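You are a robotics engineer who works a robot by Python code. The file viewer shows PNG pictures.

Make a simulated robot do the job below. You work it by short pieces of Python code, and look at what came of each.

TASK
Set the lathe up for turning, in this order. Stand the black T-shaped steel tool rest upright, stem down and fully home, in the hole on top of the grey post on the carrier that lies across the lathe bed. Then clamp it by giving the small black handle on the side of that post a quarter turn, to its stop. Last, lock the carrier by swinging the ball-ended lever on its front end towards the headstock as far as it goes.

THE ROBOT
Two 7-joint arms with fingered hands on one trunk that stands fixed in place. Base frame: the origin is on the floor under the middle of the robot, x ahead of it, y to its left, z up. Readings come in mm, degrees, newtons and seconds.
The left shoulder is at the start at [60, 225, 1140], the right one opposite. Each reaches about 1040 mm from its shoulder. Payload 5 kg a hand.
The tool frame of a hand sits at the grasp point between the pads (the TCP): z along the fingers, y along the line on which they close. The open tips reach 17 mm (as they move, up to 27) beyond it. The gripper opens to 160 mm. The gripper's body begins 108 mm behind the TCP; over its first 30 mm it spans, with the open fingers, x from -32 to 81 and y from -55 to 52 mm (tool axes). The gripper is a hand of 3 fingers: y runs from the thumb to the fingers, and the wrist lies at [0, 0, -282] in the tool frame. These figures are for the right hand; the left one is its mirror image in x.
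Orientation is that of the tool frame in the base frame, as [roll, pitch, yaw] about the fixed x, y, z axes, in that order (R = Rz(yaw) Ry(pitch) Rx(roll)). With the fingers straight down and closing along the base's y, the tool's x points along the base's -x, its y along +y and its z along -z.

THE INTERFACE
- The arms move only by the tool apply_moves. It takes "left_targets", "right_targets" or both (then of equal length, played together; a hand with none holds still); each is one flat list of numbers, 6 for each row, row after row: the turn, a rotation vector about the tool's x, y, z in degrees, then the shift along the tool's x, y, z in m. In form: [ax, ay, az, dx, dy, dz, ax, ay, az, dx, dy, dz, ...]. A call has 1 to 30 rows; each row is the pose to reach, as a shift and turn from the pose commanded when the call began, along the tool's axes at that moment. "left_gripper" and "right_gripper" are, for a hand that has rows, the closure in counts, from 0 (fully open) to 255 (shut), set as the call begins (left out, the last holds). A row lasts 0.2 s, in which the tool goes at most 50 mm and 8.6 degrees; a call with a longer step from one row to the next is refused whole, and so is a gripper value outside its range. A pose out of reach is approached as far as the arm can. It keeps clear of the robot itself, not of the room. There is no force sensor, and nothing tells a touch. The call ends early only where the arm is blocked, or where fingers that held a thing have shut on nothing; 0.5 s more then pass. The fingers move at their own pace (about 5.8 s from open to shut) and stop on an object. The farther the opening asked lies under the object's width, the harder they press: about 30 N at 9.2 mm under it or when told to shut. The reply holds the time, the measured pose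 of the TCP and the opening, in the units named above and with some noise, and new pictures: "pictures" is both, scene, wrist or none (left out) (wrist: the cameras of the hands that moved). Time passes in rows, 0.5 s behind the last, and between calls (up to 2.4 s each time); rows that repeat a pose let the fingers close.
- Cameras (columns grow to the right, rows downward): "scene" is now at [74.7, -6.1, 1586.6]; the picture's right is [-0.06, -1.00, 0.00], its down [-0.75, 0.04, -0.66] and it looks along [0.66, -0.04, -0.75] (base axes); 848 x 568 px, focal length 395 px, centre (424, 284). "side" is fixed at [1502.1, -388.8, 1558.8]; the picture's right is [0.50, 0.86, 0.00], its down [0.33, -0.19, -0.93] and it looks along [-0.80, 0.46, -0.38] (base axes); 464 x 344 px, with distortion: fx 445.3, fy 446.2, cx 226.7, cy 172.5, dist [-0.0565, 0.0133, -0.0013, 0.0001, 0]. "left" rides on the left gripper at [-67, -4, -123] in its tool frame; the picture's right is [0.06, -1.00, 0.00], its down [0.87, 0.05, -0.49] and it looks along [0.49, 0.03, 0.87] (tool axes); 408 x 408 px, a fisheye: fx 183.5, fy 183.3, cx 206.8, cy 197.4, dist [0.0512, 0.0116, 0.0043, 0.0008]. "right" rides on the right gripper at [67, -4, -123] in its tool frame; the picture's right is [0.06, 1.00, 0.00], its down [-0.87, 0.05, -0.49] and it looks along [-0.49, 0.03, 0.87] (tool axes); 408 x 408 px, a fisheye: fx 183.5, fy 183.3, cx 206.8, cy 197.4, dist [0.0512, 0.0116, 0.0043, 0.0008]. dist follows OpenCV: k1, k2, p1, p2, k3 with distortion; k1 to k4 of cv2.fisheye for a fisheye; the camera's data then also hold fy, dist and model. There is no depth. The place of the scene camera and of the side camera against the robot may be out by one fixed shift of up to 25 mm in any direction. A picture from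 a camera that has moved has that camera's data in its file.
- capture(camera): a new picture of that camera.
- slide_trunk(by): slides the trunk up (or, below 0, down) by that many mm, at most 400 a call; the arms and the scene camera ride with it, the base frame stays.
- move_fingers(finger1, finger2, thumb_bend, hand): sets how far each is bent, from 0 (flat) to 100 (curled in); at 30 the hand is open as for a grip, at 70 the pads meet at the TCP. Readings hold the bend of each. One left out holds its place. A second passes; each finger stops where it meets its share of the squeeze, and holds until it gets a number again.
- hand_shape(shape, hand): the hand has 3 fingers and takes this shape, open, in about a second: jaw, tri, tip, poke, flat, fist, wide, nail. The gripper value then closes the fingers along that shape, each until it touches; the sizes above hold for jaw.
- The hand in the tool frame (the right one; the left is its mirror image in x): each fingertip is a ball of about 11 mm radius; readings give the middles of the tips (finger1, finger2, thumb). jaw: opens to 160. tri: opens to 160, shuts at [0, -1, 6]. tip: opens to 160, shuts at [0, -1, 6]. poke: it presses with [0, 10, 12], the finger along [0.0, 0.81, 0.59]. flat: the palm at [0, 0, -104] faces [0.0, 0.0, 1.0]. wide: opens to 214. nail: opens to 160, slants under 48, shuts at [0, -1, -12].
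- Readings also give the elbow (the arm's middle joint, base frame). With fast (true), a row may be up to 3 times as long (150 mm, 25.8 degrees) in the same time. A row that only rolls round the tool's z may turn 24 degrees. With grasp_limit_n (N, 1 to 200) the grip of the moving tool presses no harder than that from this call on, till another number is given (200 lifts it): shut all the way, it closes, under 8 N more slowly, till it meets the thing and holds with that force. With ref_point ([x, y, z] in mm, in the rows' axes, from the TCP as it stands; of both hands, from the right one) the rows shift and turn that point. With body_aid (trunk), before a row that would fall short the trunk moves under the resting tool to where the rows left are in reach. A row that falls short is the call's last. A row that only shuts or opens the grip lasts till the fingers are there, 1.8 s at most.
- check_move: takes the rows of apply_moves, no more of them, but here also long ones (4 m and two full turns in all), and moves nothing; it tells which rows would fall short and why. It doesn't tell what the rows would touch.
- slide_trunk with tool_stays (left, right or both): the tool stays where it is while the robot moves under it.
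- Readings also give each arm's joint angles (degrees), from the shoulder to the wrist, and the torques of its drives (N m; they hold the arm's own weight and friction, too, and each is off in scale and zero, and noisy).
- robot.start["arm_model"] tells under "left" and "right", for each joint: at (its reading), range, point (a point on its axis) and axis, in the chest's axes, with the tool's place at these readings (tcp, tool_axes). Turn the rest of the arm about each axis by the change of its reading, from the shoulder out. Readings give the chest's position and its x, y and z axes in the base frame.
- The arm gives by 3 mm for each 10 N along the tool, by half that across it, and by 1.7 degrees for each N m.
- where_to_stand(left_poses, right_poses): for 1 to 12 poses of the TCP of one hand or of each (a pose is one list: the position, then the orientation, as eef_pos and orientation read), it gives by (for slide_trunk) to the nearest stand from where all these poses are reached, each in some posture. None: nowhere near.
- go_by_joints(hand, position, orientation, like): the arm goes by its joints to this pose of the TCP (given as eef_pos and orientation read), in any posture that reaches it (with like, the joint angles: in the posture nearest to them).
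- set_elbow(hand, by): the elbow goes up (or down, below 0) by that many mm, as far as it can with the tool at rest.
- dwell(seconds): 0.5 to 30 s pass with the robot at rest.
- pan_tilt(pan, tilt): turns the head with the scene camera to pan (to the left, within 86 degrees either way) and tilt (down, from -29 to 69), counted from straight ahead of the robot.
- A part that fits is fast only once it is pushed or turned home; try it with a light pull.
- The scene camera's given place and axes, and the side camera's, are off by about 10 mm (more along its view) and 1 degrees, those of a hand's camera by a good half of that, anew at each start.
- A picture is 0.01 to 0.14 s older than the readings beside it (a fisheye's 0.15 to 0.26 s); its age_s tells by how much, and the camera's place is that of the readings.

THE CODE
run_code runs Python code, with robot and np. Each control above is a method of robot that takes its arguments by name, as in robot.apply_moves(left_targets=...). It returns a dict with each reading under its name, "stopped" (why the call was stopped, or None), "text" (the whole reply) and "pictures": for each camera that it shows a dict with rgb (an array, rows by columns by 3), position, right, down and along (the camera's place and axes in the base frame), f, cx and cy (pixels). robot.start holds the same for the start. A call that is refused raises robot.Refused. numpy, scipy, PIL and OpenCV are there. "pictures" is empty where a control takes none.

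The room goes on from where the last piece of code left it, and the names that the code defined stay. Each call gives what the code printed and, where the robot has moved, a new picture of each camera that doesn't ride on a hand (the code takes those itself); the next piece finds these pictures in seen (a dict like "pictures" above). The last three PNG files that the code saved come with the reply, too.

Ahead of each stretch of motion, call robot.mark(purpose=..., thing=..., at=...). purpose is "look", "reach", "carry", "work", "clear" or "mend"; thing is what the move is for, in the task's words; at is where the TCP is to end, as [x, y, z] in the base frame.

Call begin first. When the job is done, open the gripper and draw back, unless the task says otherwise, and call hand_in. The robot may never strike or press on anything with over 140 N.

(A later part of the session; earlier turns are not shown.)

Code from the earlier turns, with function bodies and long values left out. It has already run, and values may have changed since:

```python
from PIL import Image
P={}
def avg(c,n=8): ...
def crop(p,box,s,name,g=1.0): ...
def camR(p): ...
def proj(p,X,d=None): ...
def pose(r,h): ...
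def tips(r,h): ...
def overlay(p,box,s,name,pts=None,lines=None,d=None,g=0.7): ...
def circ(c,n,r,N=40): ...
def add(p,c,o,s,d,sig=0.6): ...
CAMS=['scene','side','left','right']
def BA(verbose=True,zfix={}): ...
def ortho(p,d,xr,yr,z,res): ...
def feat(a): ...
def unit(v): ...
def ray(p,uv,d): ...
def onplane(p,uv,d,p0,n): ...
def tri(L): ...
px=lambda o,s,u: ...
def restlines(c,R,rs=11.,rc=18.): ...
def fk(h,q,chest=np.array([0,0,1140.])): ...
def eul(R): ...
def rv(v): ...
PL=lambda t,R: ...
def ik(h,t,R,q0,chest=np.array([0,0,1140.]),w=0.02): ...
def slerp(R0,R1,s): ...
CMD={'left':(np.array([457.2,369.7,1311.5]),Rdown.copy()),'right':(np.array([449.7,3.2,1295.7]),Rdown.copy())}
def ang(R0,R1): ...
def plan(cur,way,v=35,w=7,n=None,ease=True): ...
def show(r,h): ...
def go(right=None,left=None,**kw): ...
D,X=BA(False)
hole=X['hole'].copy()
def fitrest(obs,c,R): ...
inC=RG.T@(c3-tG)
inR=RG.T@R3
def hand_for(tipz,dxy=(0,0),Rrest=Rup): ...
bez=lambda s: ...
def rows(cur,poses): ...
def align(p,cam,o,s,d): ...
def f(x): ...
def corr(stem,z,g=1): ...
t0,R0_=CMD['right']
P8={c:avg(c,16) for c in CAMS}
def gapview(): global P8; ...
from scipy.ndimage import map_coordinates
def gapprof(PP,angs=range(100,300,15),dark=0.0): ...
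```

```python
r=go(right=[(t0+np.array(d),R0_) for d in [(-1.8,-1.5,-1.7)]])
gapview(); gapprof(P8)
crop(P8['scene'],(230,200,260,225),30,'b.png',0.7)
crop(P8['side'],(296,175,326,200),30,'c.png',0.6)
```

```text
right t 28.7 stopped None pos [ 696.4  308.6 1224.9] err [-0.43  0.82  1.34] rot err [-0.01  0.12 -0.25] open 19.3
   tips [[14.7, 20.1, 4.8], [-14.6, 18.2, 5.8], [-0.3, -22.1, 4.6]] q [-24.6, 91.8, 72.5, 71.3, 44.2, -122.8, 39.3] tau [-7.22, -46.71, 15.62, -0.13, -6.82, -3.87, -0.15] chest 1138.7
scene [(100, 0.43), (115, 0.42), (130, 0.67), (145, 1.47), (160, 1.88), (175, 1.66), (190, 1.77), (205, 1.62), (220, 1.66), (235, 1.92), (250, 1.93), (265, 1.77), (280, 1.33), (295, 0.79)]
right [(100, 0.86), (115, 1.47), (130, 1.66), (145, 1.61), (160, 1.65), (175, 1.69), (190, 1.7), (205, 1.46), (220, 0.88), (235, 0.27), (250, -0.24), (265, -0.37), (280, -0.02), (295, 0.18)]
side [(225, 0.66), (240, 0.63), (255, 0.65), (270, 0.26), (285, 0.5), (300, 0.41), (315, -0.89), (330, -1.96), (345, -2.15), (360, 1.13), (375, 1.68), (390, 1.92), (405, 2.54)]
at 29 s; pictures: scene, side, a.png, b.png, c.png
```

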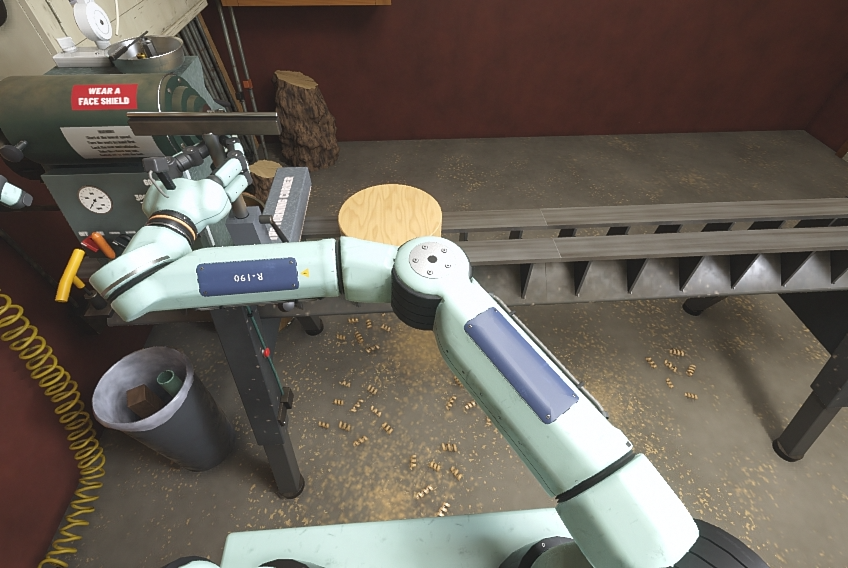

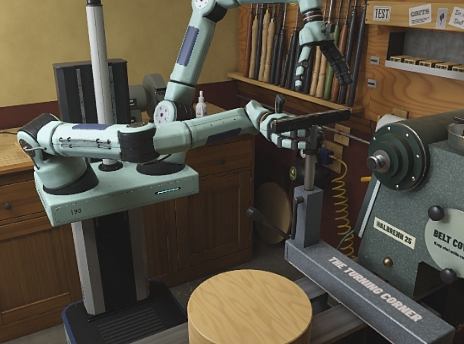

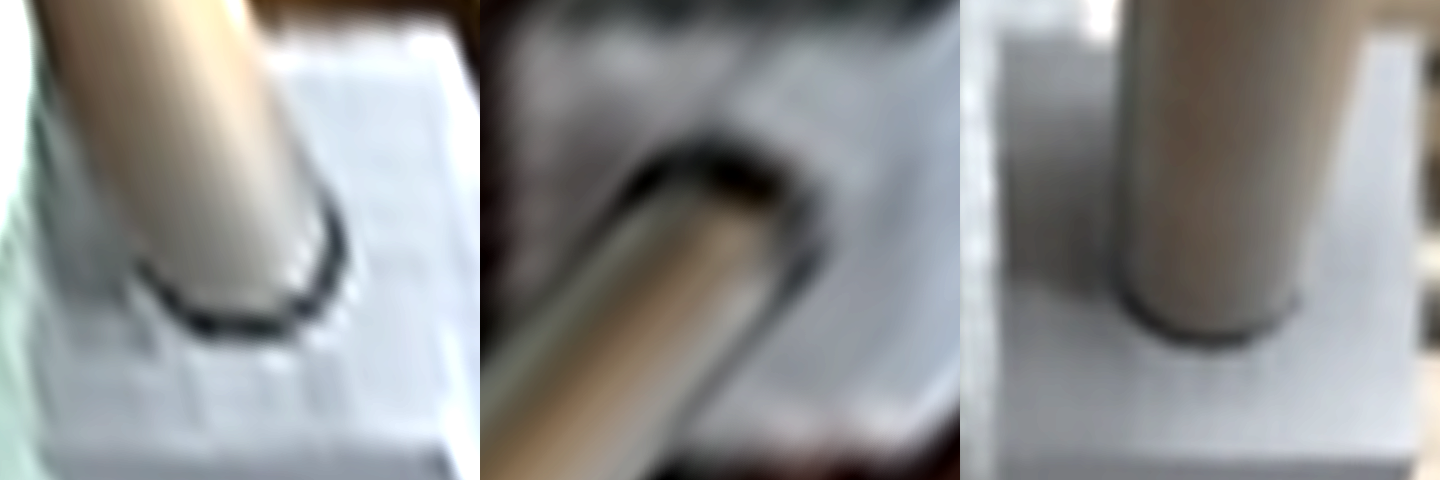

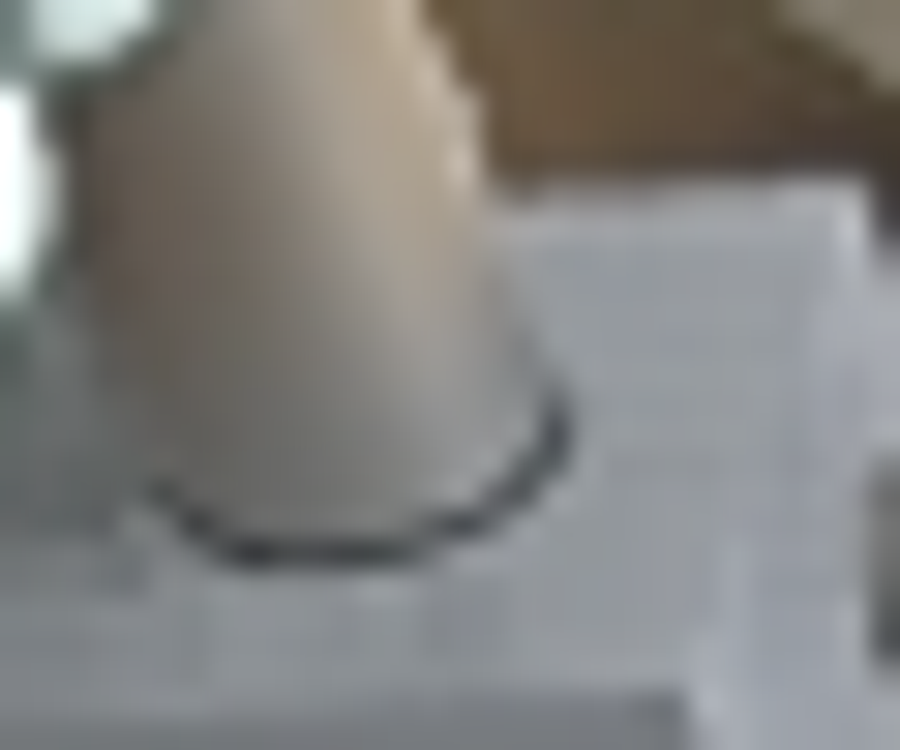

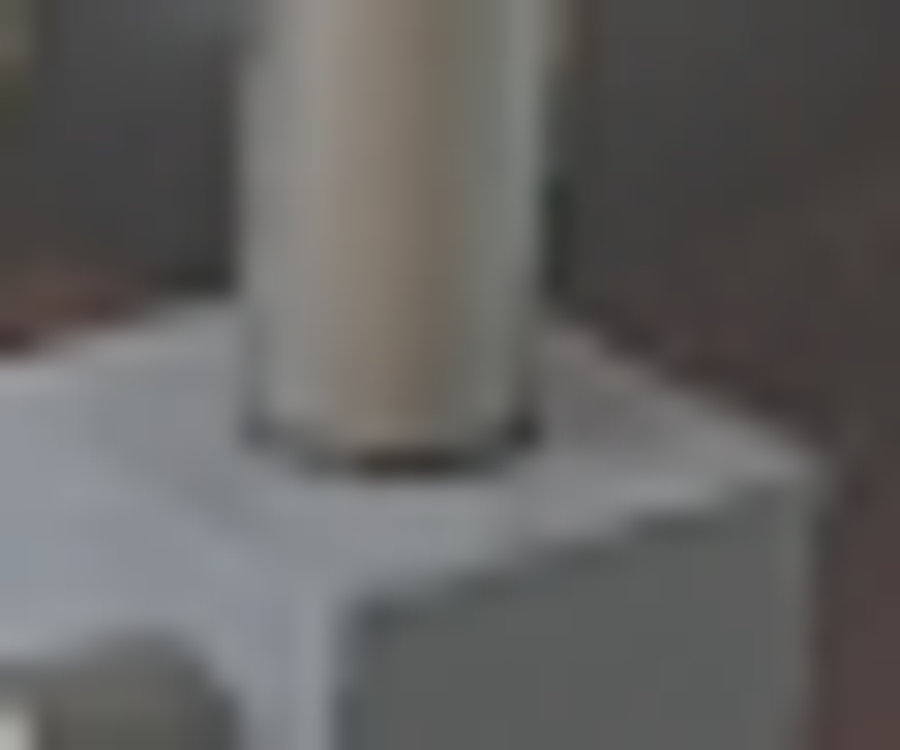

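```python
robot.mark(purpose='carry',thing='black T-shaped steel tool rest',at=[float(x) for x in t0+[-1.8,-1.4,-101]])
r=go(right=[(t0+np.array([-1.9,-1.35,-z]),R0_) for z in (3,4.5,6,8,10)])
gapview(); gapprof(P8)
crop(P8['scene'],(230,200,260,225),30,'b.png',0.7)
crop(P8['side'],(296,175,326,200),30,'c.png',0.6)
```

```text
right t 29.9 stopped None pos [ 694.6  307.6 1221.6] err [-2.13 -0.33  6.34] rot err [ 0.16 -0.49 -0.34] open 19.3
   tips [[14.7, 20.1, 4.8], [-14.6, 18.2, 5.8], [-0.3, -22.1, 4.6]] q [-24.4, 92.1, 72.2, 71.6, 43.7, -123.2, 40.0] tau [-4.17, -30.85, 11.15, 0.67, -0.61, -0.59, -0.15] chest 1139.1
scene [(100, 0.33), (115, 0.29), (130, 0.42), (145, 0.85), (160, 0.45), (175, -0.24), (190, 0.15), (205, 0.69), (220, 0.52), (235, 0.59), (250, 0.89), (265, 0.8), (280, 0.62), (295, 0.47)]
right [(100, 0.12), (115, 0.76), (130, 0.37), (145, -0.23), (160, -0.05), (175, 0.31), (190, 0.59), (205, 0.9), (220, 0.88), (235, 0.64), (250, 0.43), (265, 0.36), (280, 0.32), (295, 0.19)]
side [(225, 0.54), (240, 0.43), (255, 0.35), (270, 0.05), (285, 0.11), (300, 0.1), (315, -0.58), (330, -1.09), (345, -0.87), (360, 0.38), (375, 1.12), (390, 1.57), (405, 2.17)]
at 30 s; pictures: scene, side, a.png, b.png, c.png
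```

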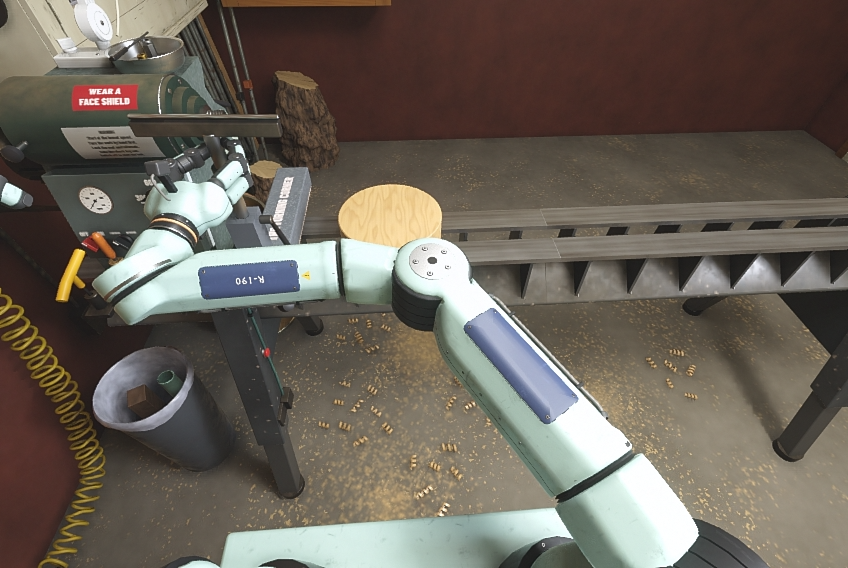

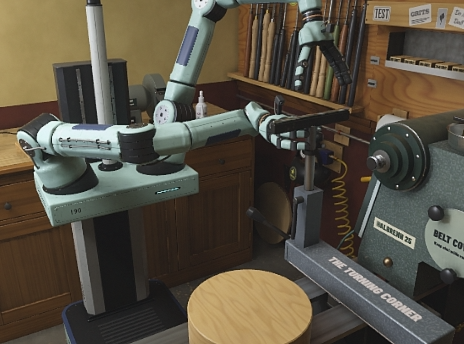

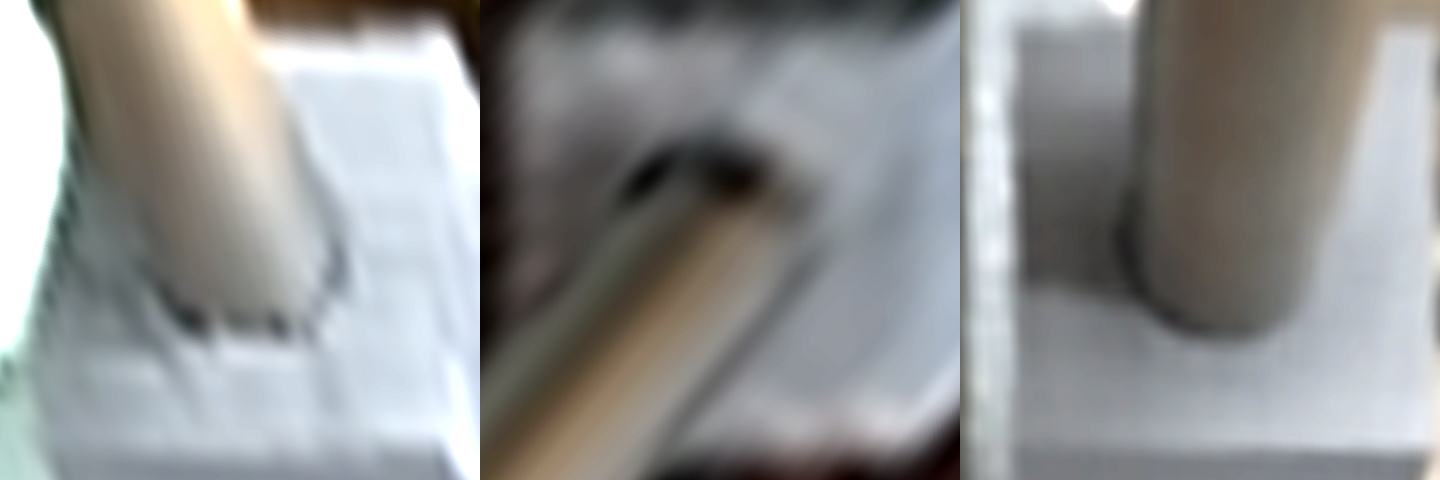

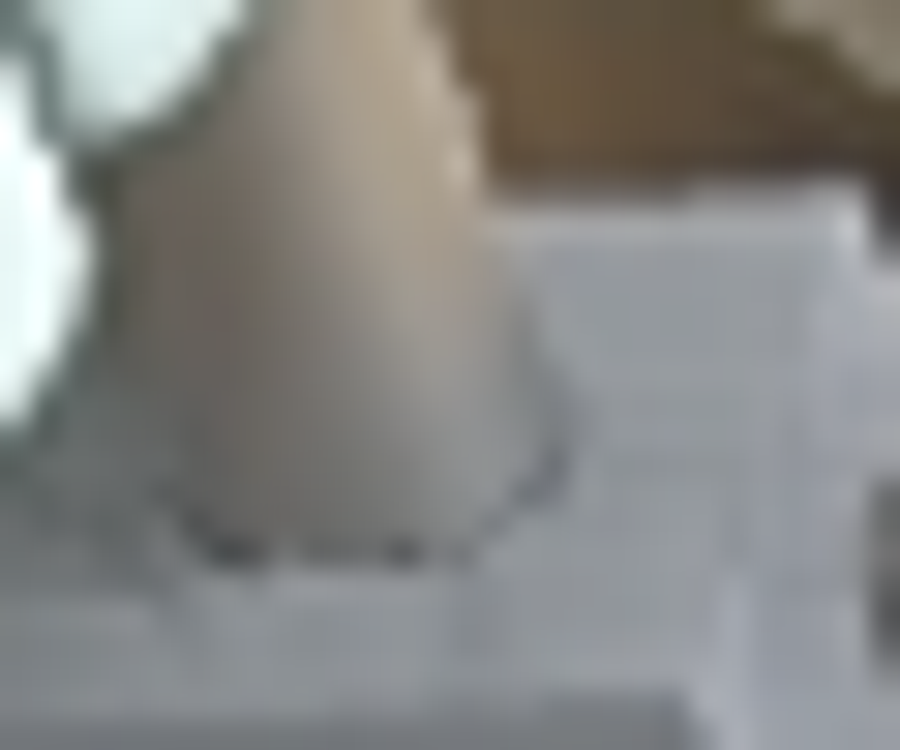

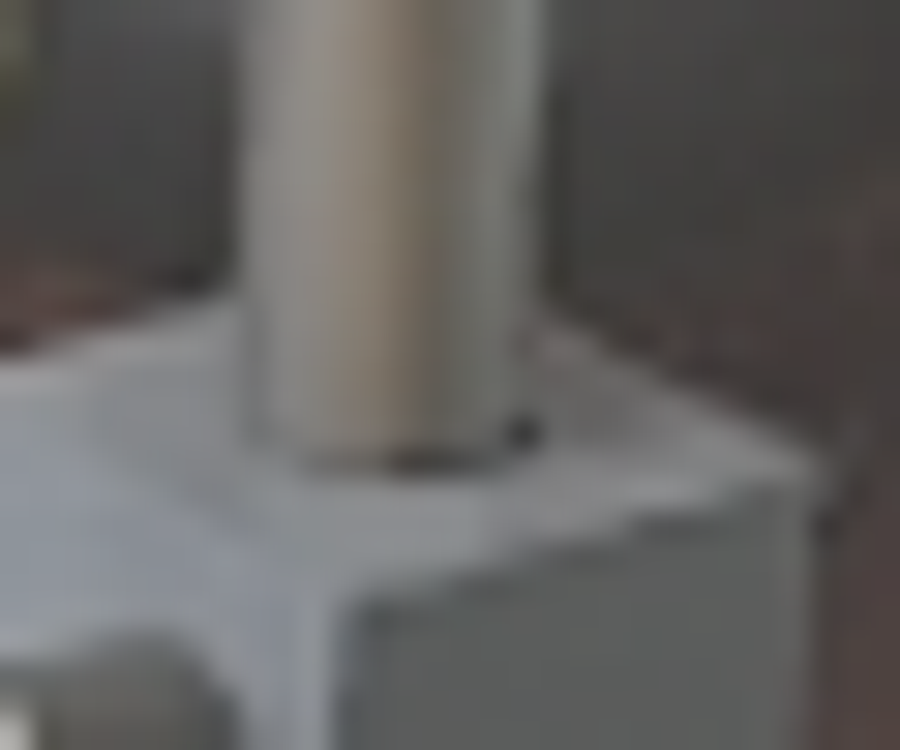

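```python
tip0=t0+R0_@(inC+inR[:,0]*102.8)
def ins(dx,dy,dz,tx=0,ty=0):
    dR=rv([tx,ty,0]); return tip0+[dx,dy,dz]+dR@(t0-tip0),dR@R0_
robot.mark(purpose='mend',thing='black T-shaped steel tool rest',at=[float(x) for x in ins(-1.1,-.2,-10,-3.5)[0]])
r=go(right=[ins(-1.5,-1.8,-3,-.5),ins(-1.1,-2.3,-2,-2.5),ins(-1.0,-2.5,-2,-4.5),ins(-1.0,-2.5,-3.5,-5),ins(-1.0,-2.0,-5,-5),ins(-1.0,-1,-5.3,-5),ins(-1.0,0,-5.6,-5),ins(-1.0,1,-6,-5),ins(-1.0,1.5,-7,-4.7),ins(-1.0,1,-8.5,-4),ins(-1.0,0.3,-10,-3)])
gapview()
crop(P8['right'],(100,120,320,380),4,'b.png',0.6)
crop(P8['side'],(292,140,330,200),16,'c.png',0.6)
```

```text
right t 32.5 stopped None pos [ 696.   316.  1222.8] err [-1.63 -0.64  7.62] rot err [ 0.09 -0.19  0.06] open 19.2
   tips [[14.7, 20.1, 4.8], [-15.2, 18.4, 7.3], [-0.3, -22.1, 4.6]] q [-25.8, 91.6, 70.7, 69.6, 44.2, -121.2, 36.8] tau [-5.48, -29.6, 10.88, 0.62, -0.37, -0.05, -0.06] chest 1139.0
at 32 s; pictures: scene, side, a.png, b.png, c.png
```

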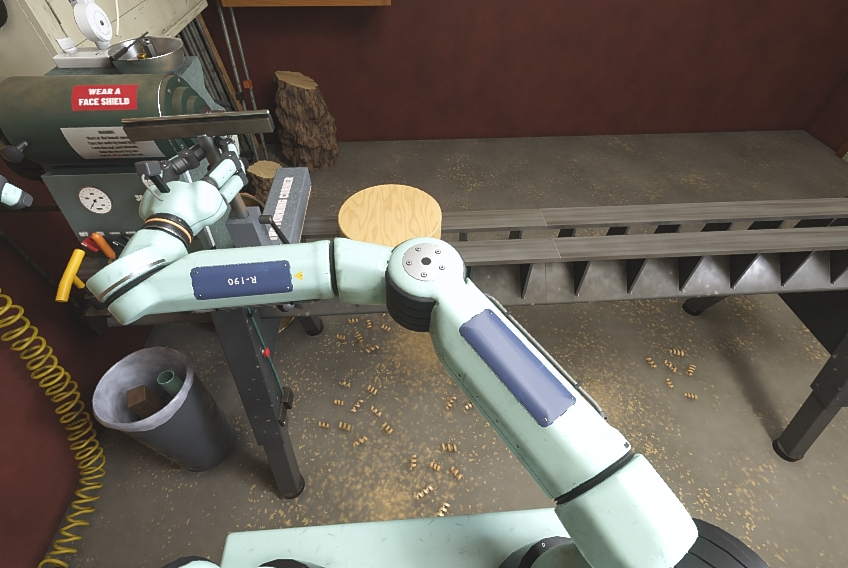

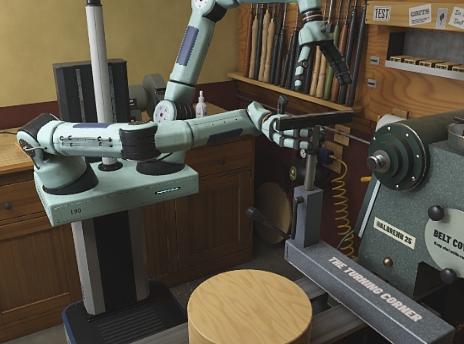

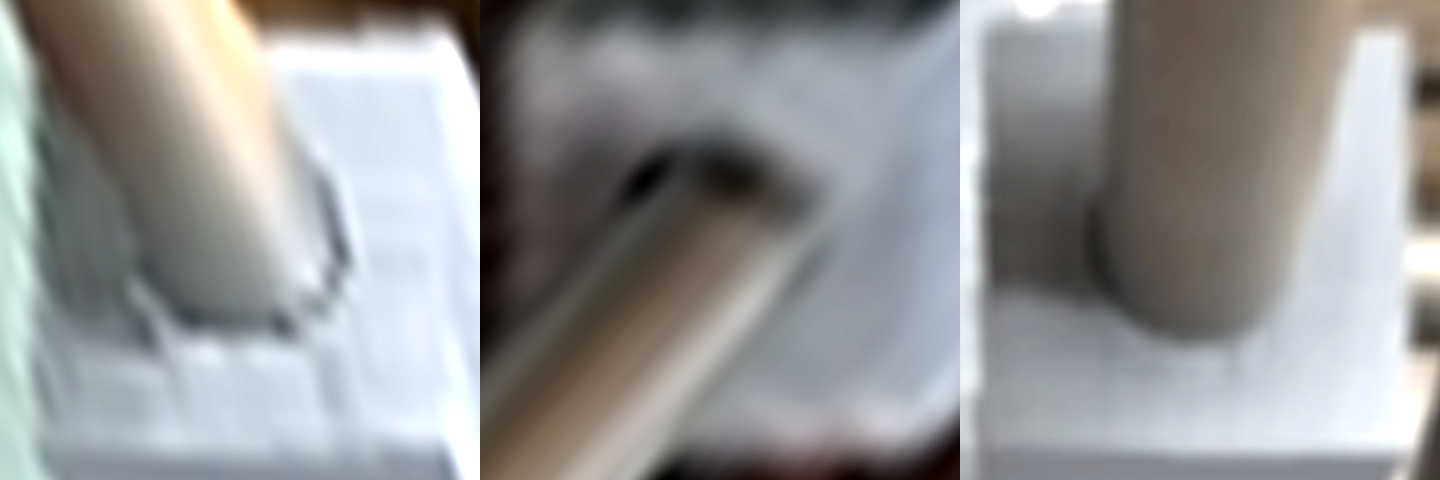

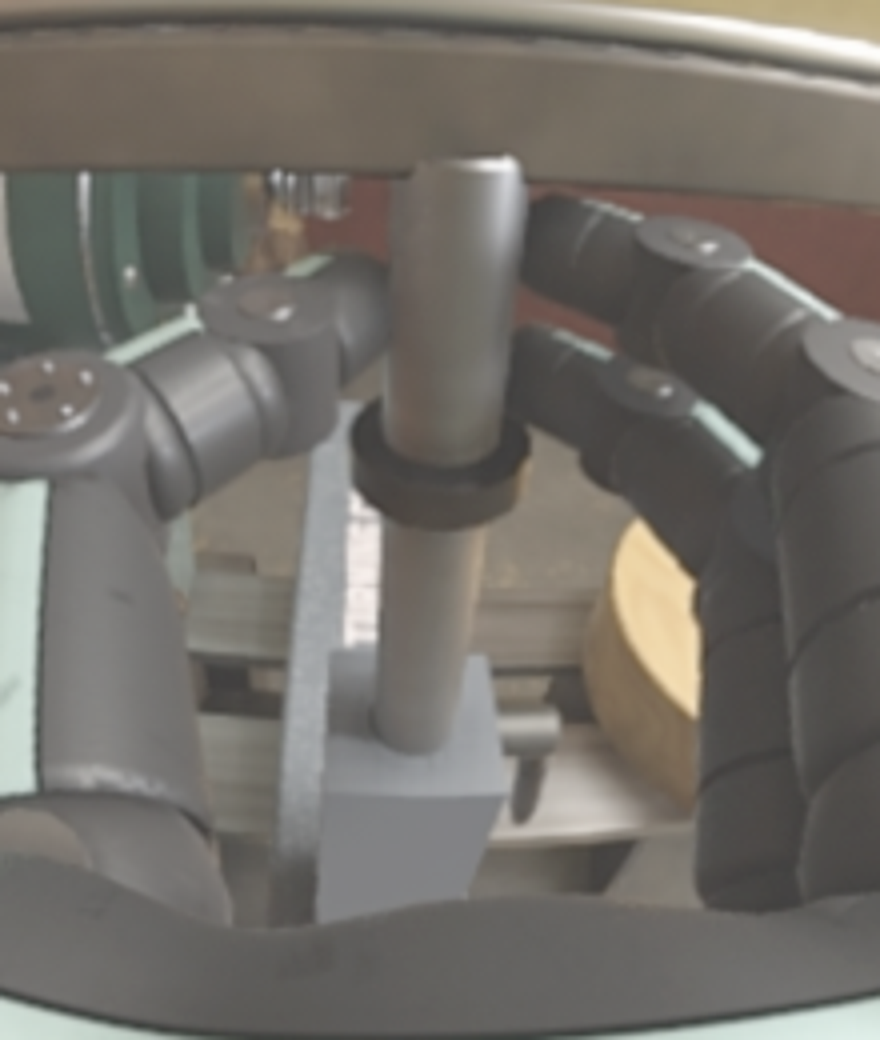

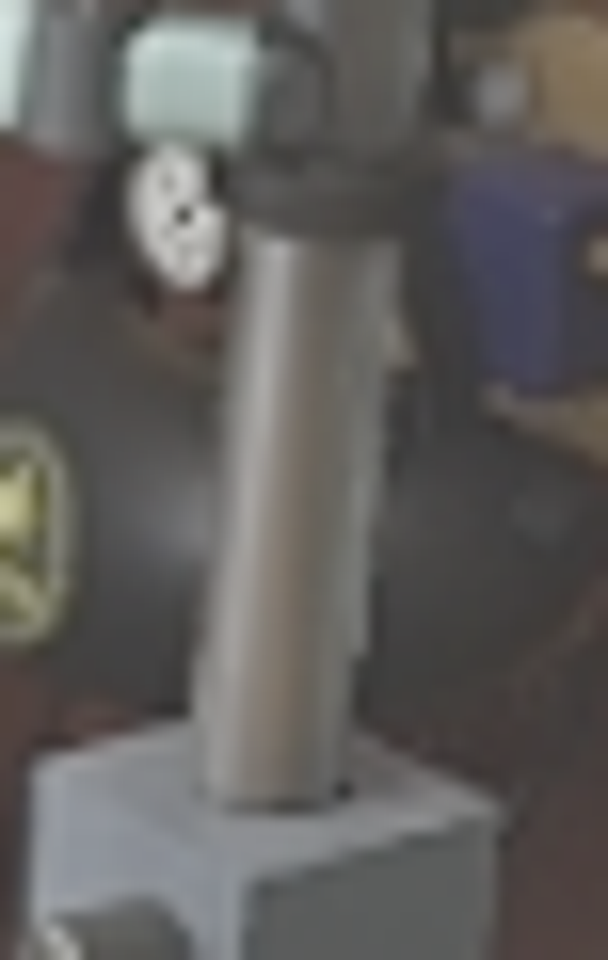

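```python
r=go(right=[ins(-.3,1.0,-7.5,-4,1.3),ins(.4,1.7,-6,-5,2.7),ins(.9,2.3,-5,-5.7,4),ins(.9,2.3,-4.3,-5.7,4),ins(.9,2.3,-3.8,-5.7,4)])
gapview()
crop(P8['right'],(100,120,320,380),4,'b.png',0.6)
crop(P8['side'],(292,140,330,200),16,'c.png',0.6)
```

```text
right t 34.3 stopped None pos [ 707.4  323.6 1220.8] err [-1.52 -1.37  0.26] rot err [-0.11 -0.03 -0.14] open 19.2
   tips [[14.7, 20.1, 4.8], [-15.7, 18.4, 6.4], [-0.3, -22.1, 4.6]] q [-27.8, 90.5, 70.9, 65.1, 47.2, -117.0, 30.8] tau [-7.45, -48.9, 14.29, -0.44, -6.75, -3.59, -0.17] chest 1140.6
at 34 s; pictures: scene, side, a.png, b.png, c.png
```

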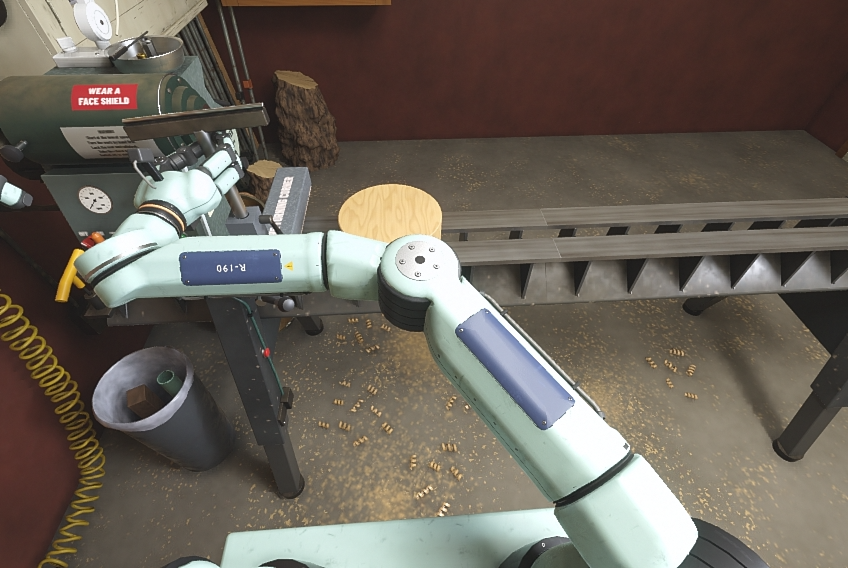

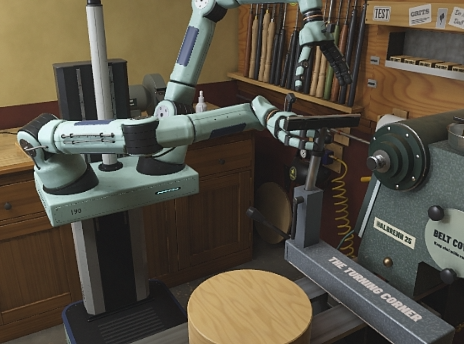

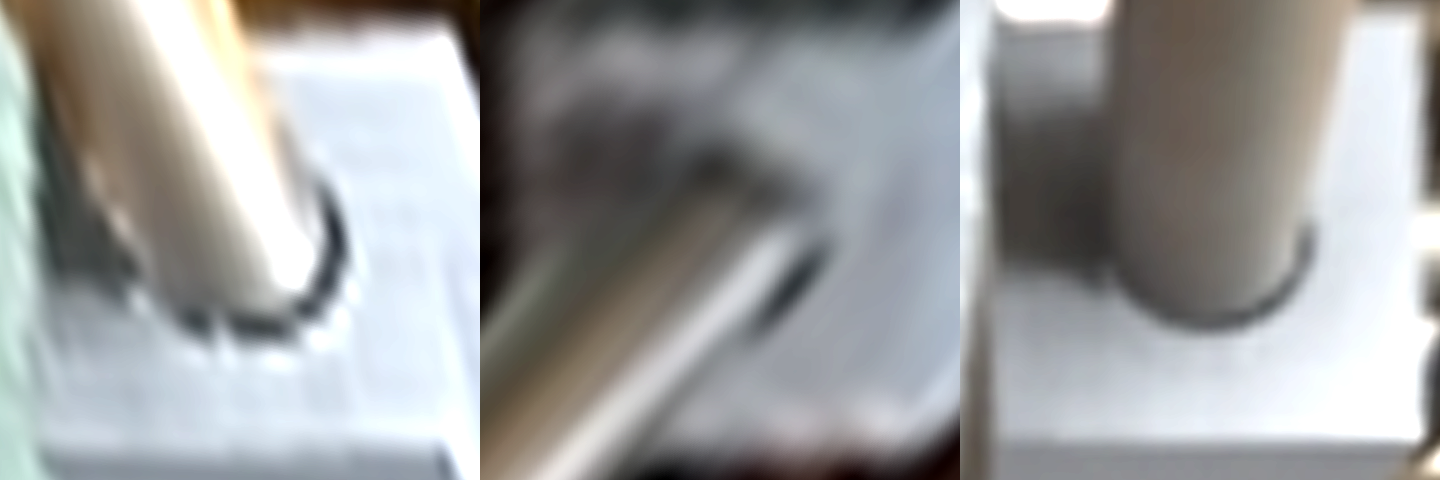

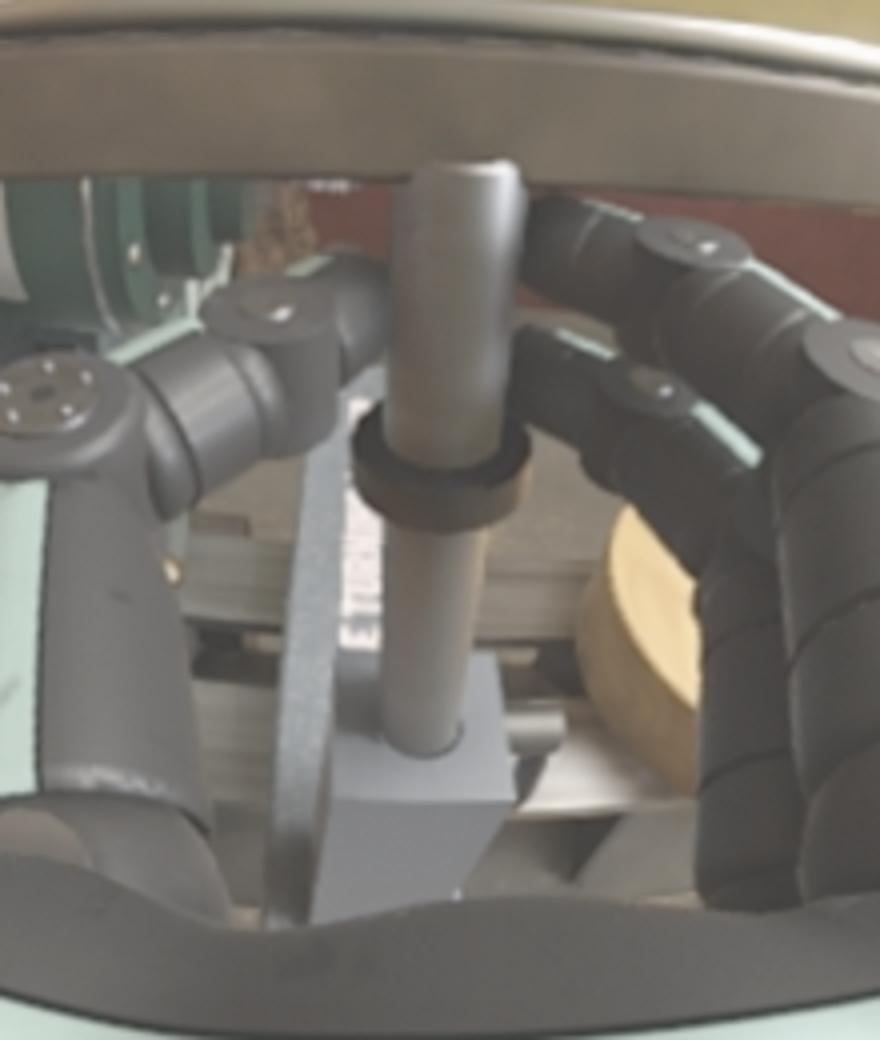

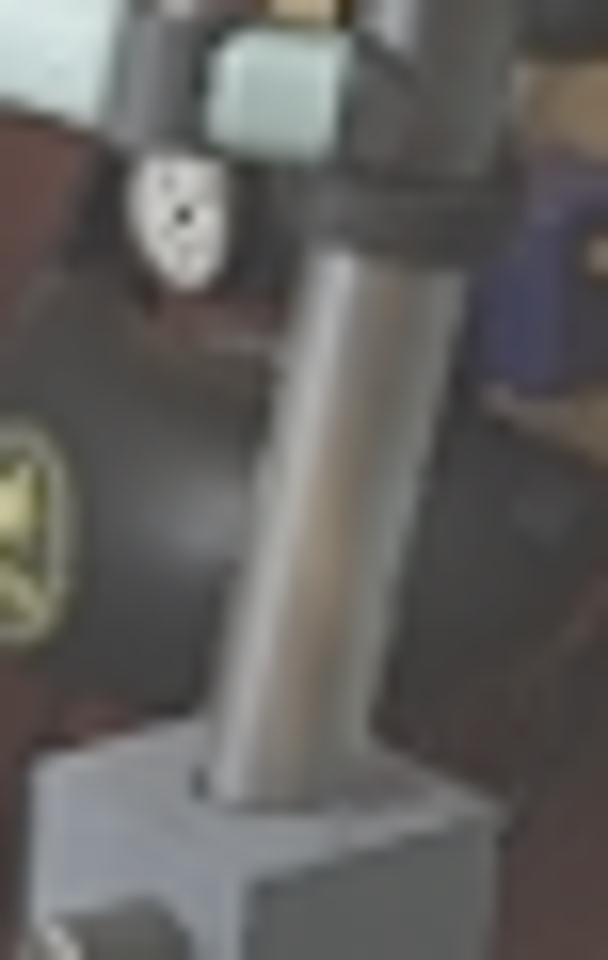

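```python
robot.mark(purpose='carry',thing='black T-shaped steel tool rest',at=[float(x) for x in t0+[-1,-.7,-101]])
r=go(right=[ins(.8,2.2,-5.5,-5.3,3.8),ins(.6,2.0,-7.5,-4.2,3),ins(.3,1.7,-9.5,-2.8,2),ins(0,1.3,-12,-1.4,1),ins(-.3,1.0,-15,-.2,.2),ins(-.5,.7,-19,.4,-.1)])
P8={c:avg(c,8) for c in ['scene','side','right']}
crop(P8['scene'],(170,110,280,240),9,'a.png',0.7)
crop(P8['right'],(100,120,320,380),4,'b.png',0.6)
crop(P8['side'],(292,140,330,200),22,'c.png',0.55)
```

```text
right t 35.8 stopped None pos [ 697.7  310.5 1207.2] err [-0.19  1.46  0.96] rot err [ 0.06  0.03 -0.13] open 19.2
   tips [[14.7, 20.1, 4.8], [-15.7, 18.4, 6.4], [0.1, -21.2, 4.4]] q [-24.1, 92.8, 71.3, 71.5, 43.7, -122.9, 41.2] tau [-7.6, -47.11, 15.25, -0.14, -6.86, -4.08, -0.16] chest 1140.6
at 36 s; pictures: scene, side, a.png, b.png, c.png
```

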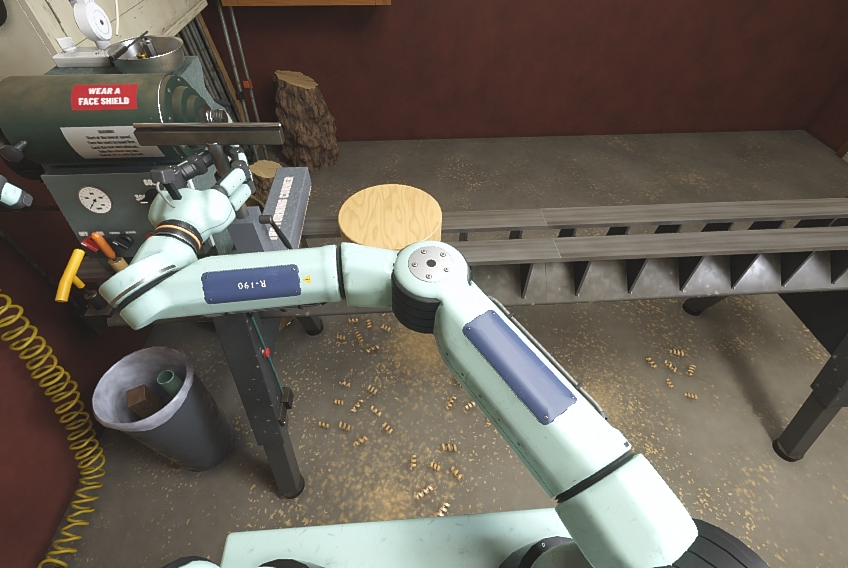

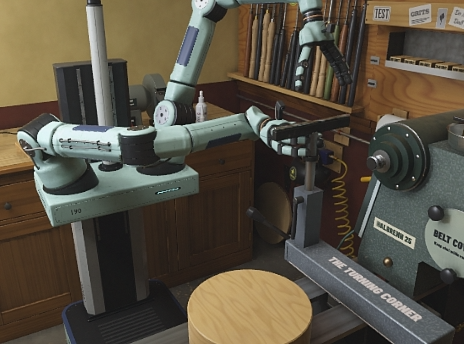

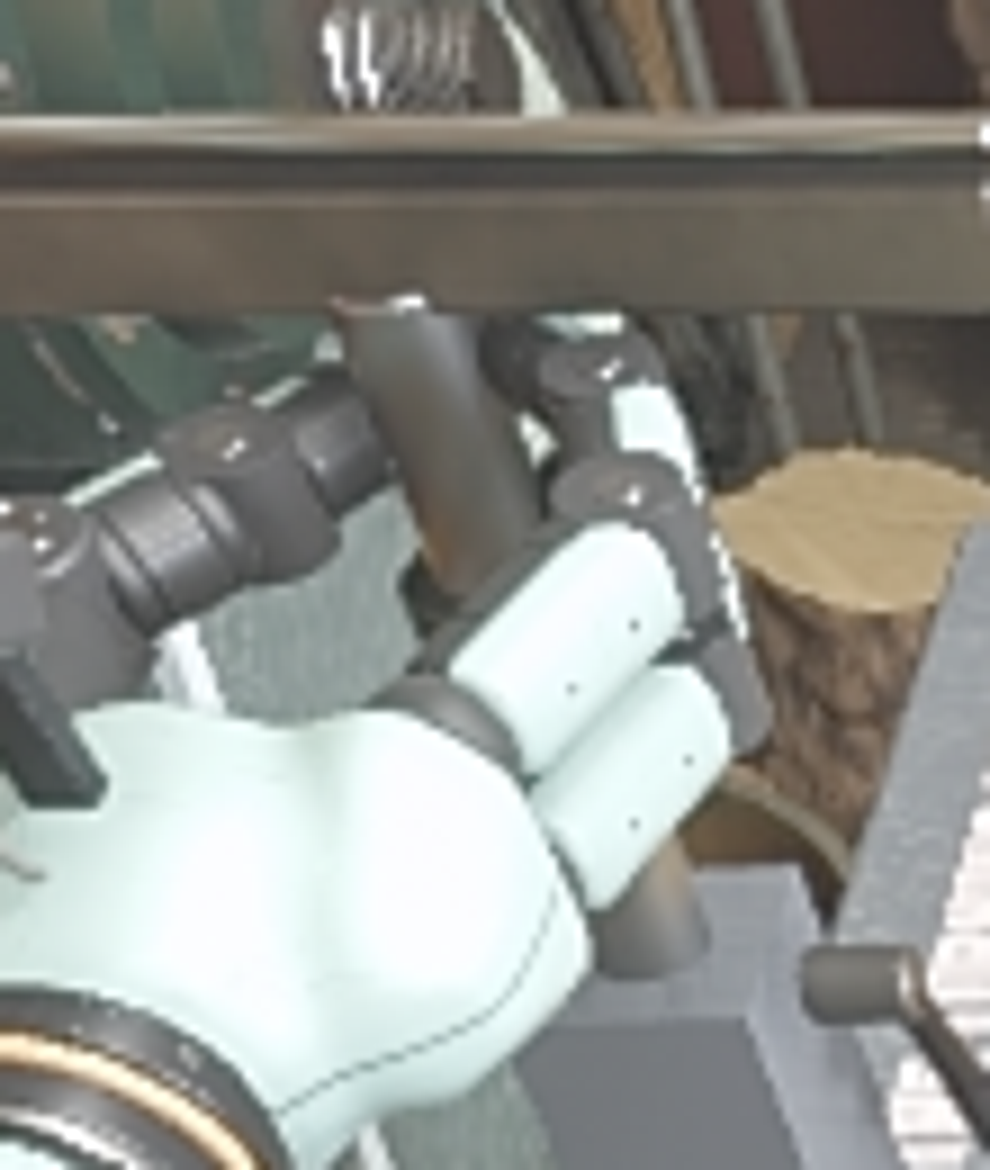

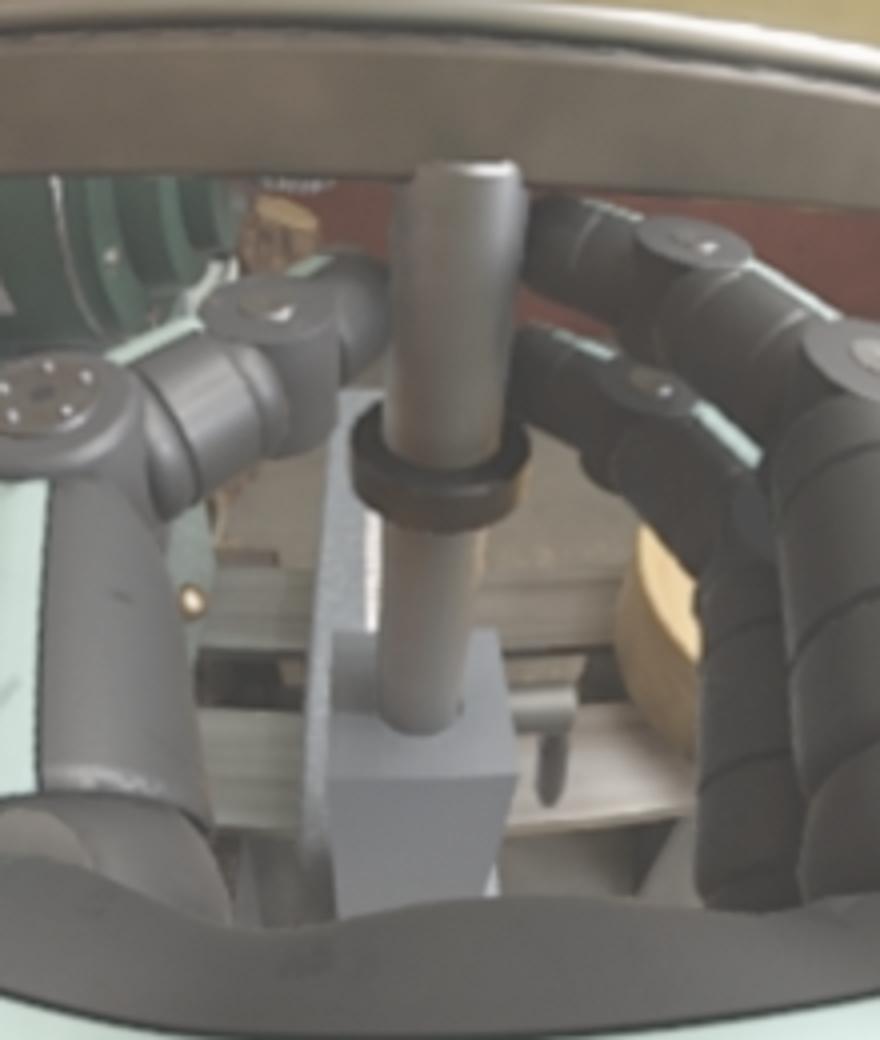

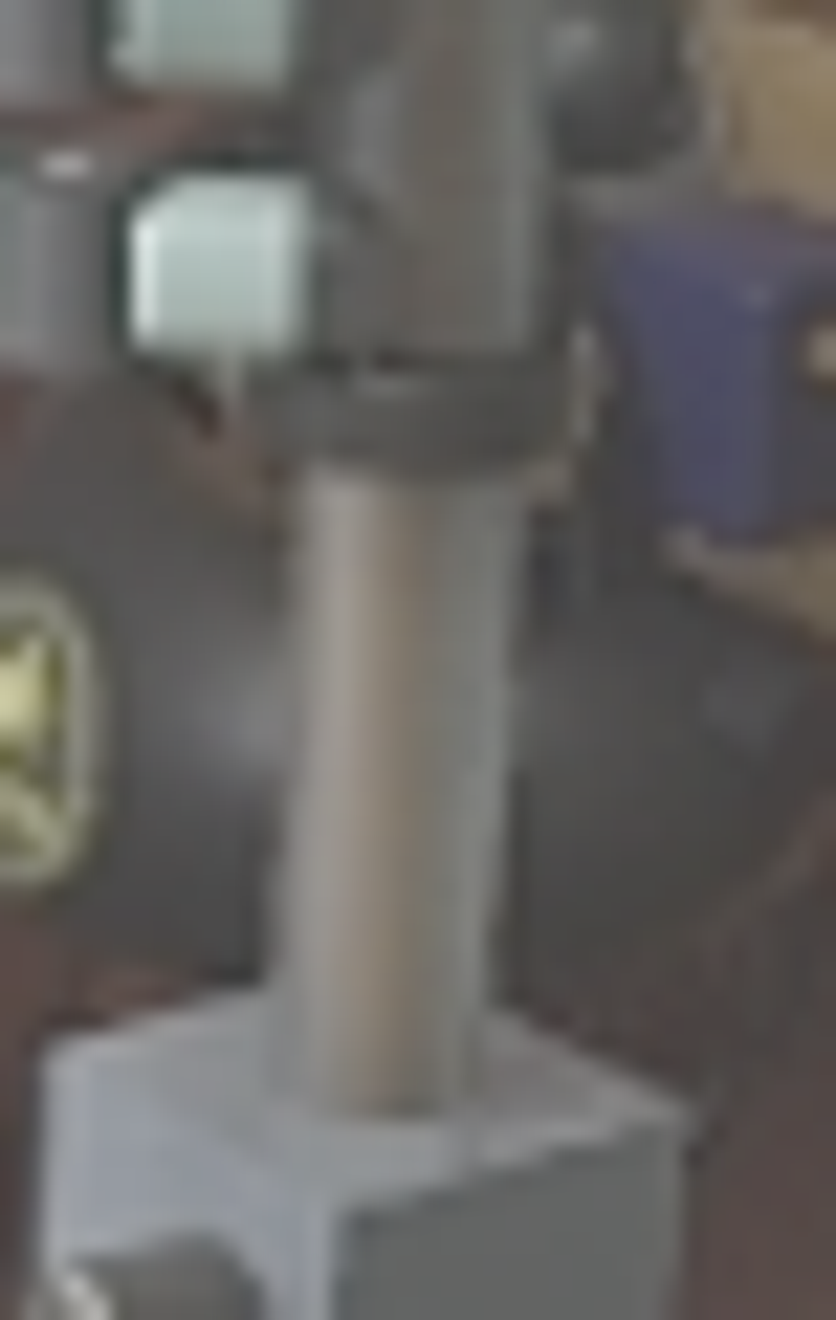

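```python
r=go(right=[ins(-.6,.4,-z,.4,-.1) for z in (23,29,37,46)])
if pose(r,'right')[0][2]-CMD['right'][0][2]<3.5:
    r=go(right=[ins(-.6,.4,-z,.4,-.1) for z in (54,65,77,87,94,99,102,105)])
P9={c:avg(c,8) for c in CAMS}
crop(P9['scene'],(170,140,320,270),8,'a.png',0.7)
crop(P9['right'],(100,120,320,380),4,'b.png',0.6)
crop(P9['side'],(280,150,340,215),18,'c.png',0.55)
```

```text
right t 37.1 stopped None pos [ 697.7  309.  1180.3] err [-0.09  0.26  1.06] rot err [ 0.06  0.03 -0.23] open 19.3
   tips [[14.7, 20.1, 4.8], [-15.7, 18.4, 6.4], [0.1, -21.2, 4.4]] q [-23.5, 94.7, 70.2, 71.8, 42.7, -123.4, 43.2] tau [-7.09, -46.53, 16.19, 0.3, -6.57, -4.36, -0.14] chest 1140.6
right t 38.9 stopped None pos [ 696.4  309.2 1126.8] err [-1.39  0.46  6.56] rot err [ 0.02 -0.27 -0.14] open 19.3
   tips [[14.7, 20.1, 4.8], [-15.7, 18.4, 6.4], [-0.4, -22.4, 3.8]] q [-22.3, 98.8, 67.4, 71.7, 40.1, -123.8, 47.3] tau [-3.62, -37.82, 12.24, -0.19, -3.04, -3.27, -0.12] chest 1140.8
at 39 s; pictures: scene, side, a.png, b.png, c.png
```

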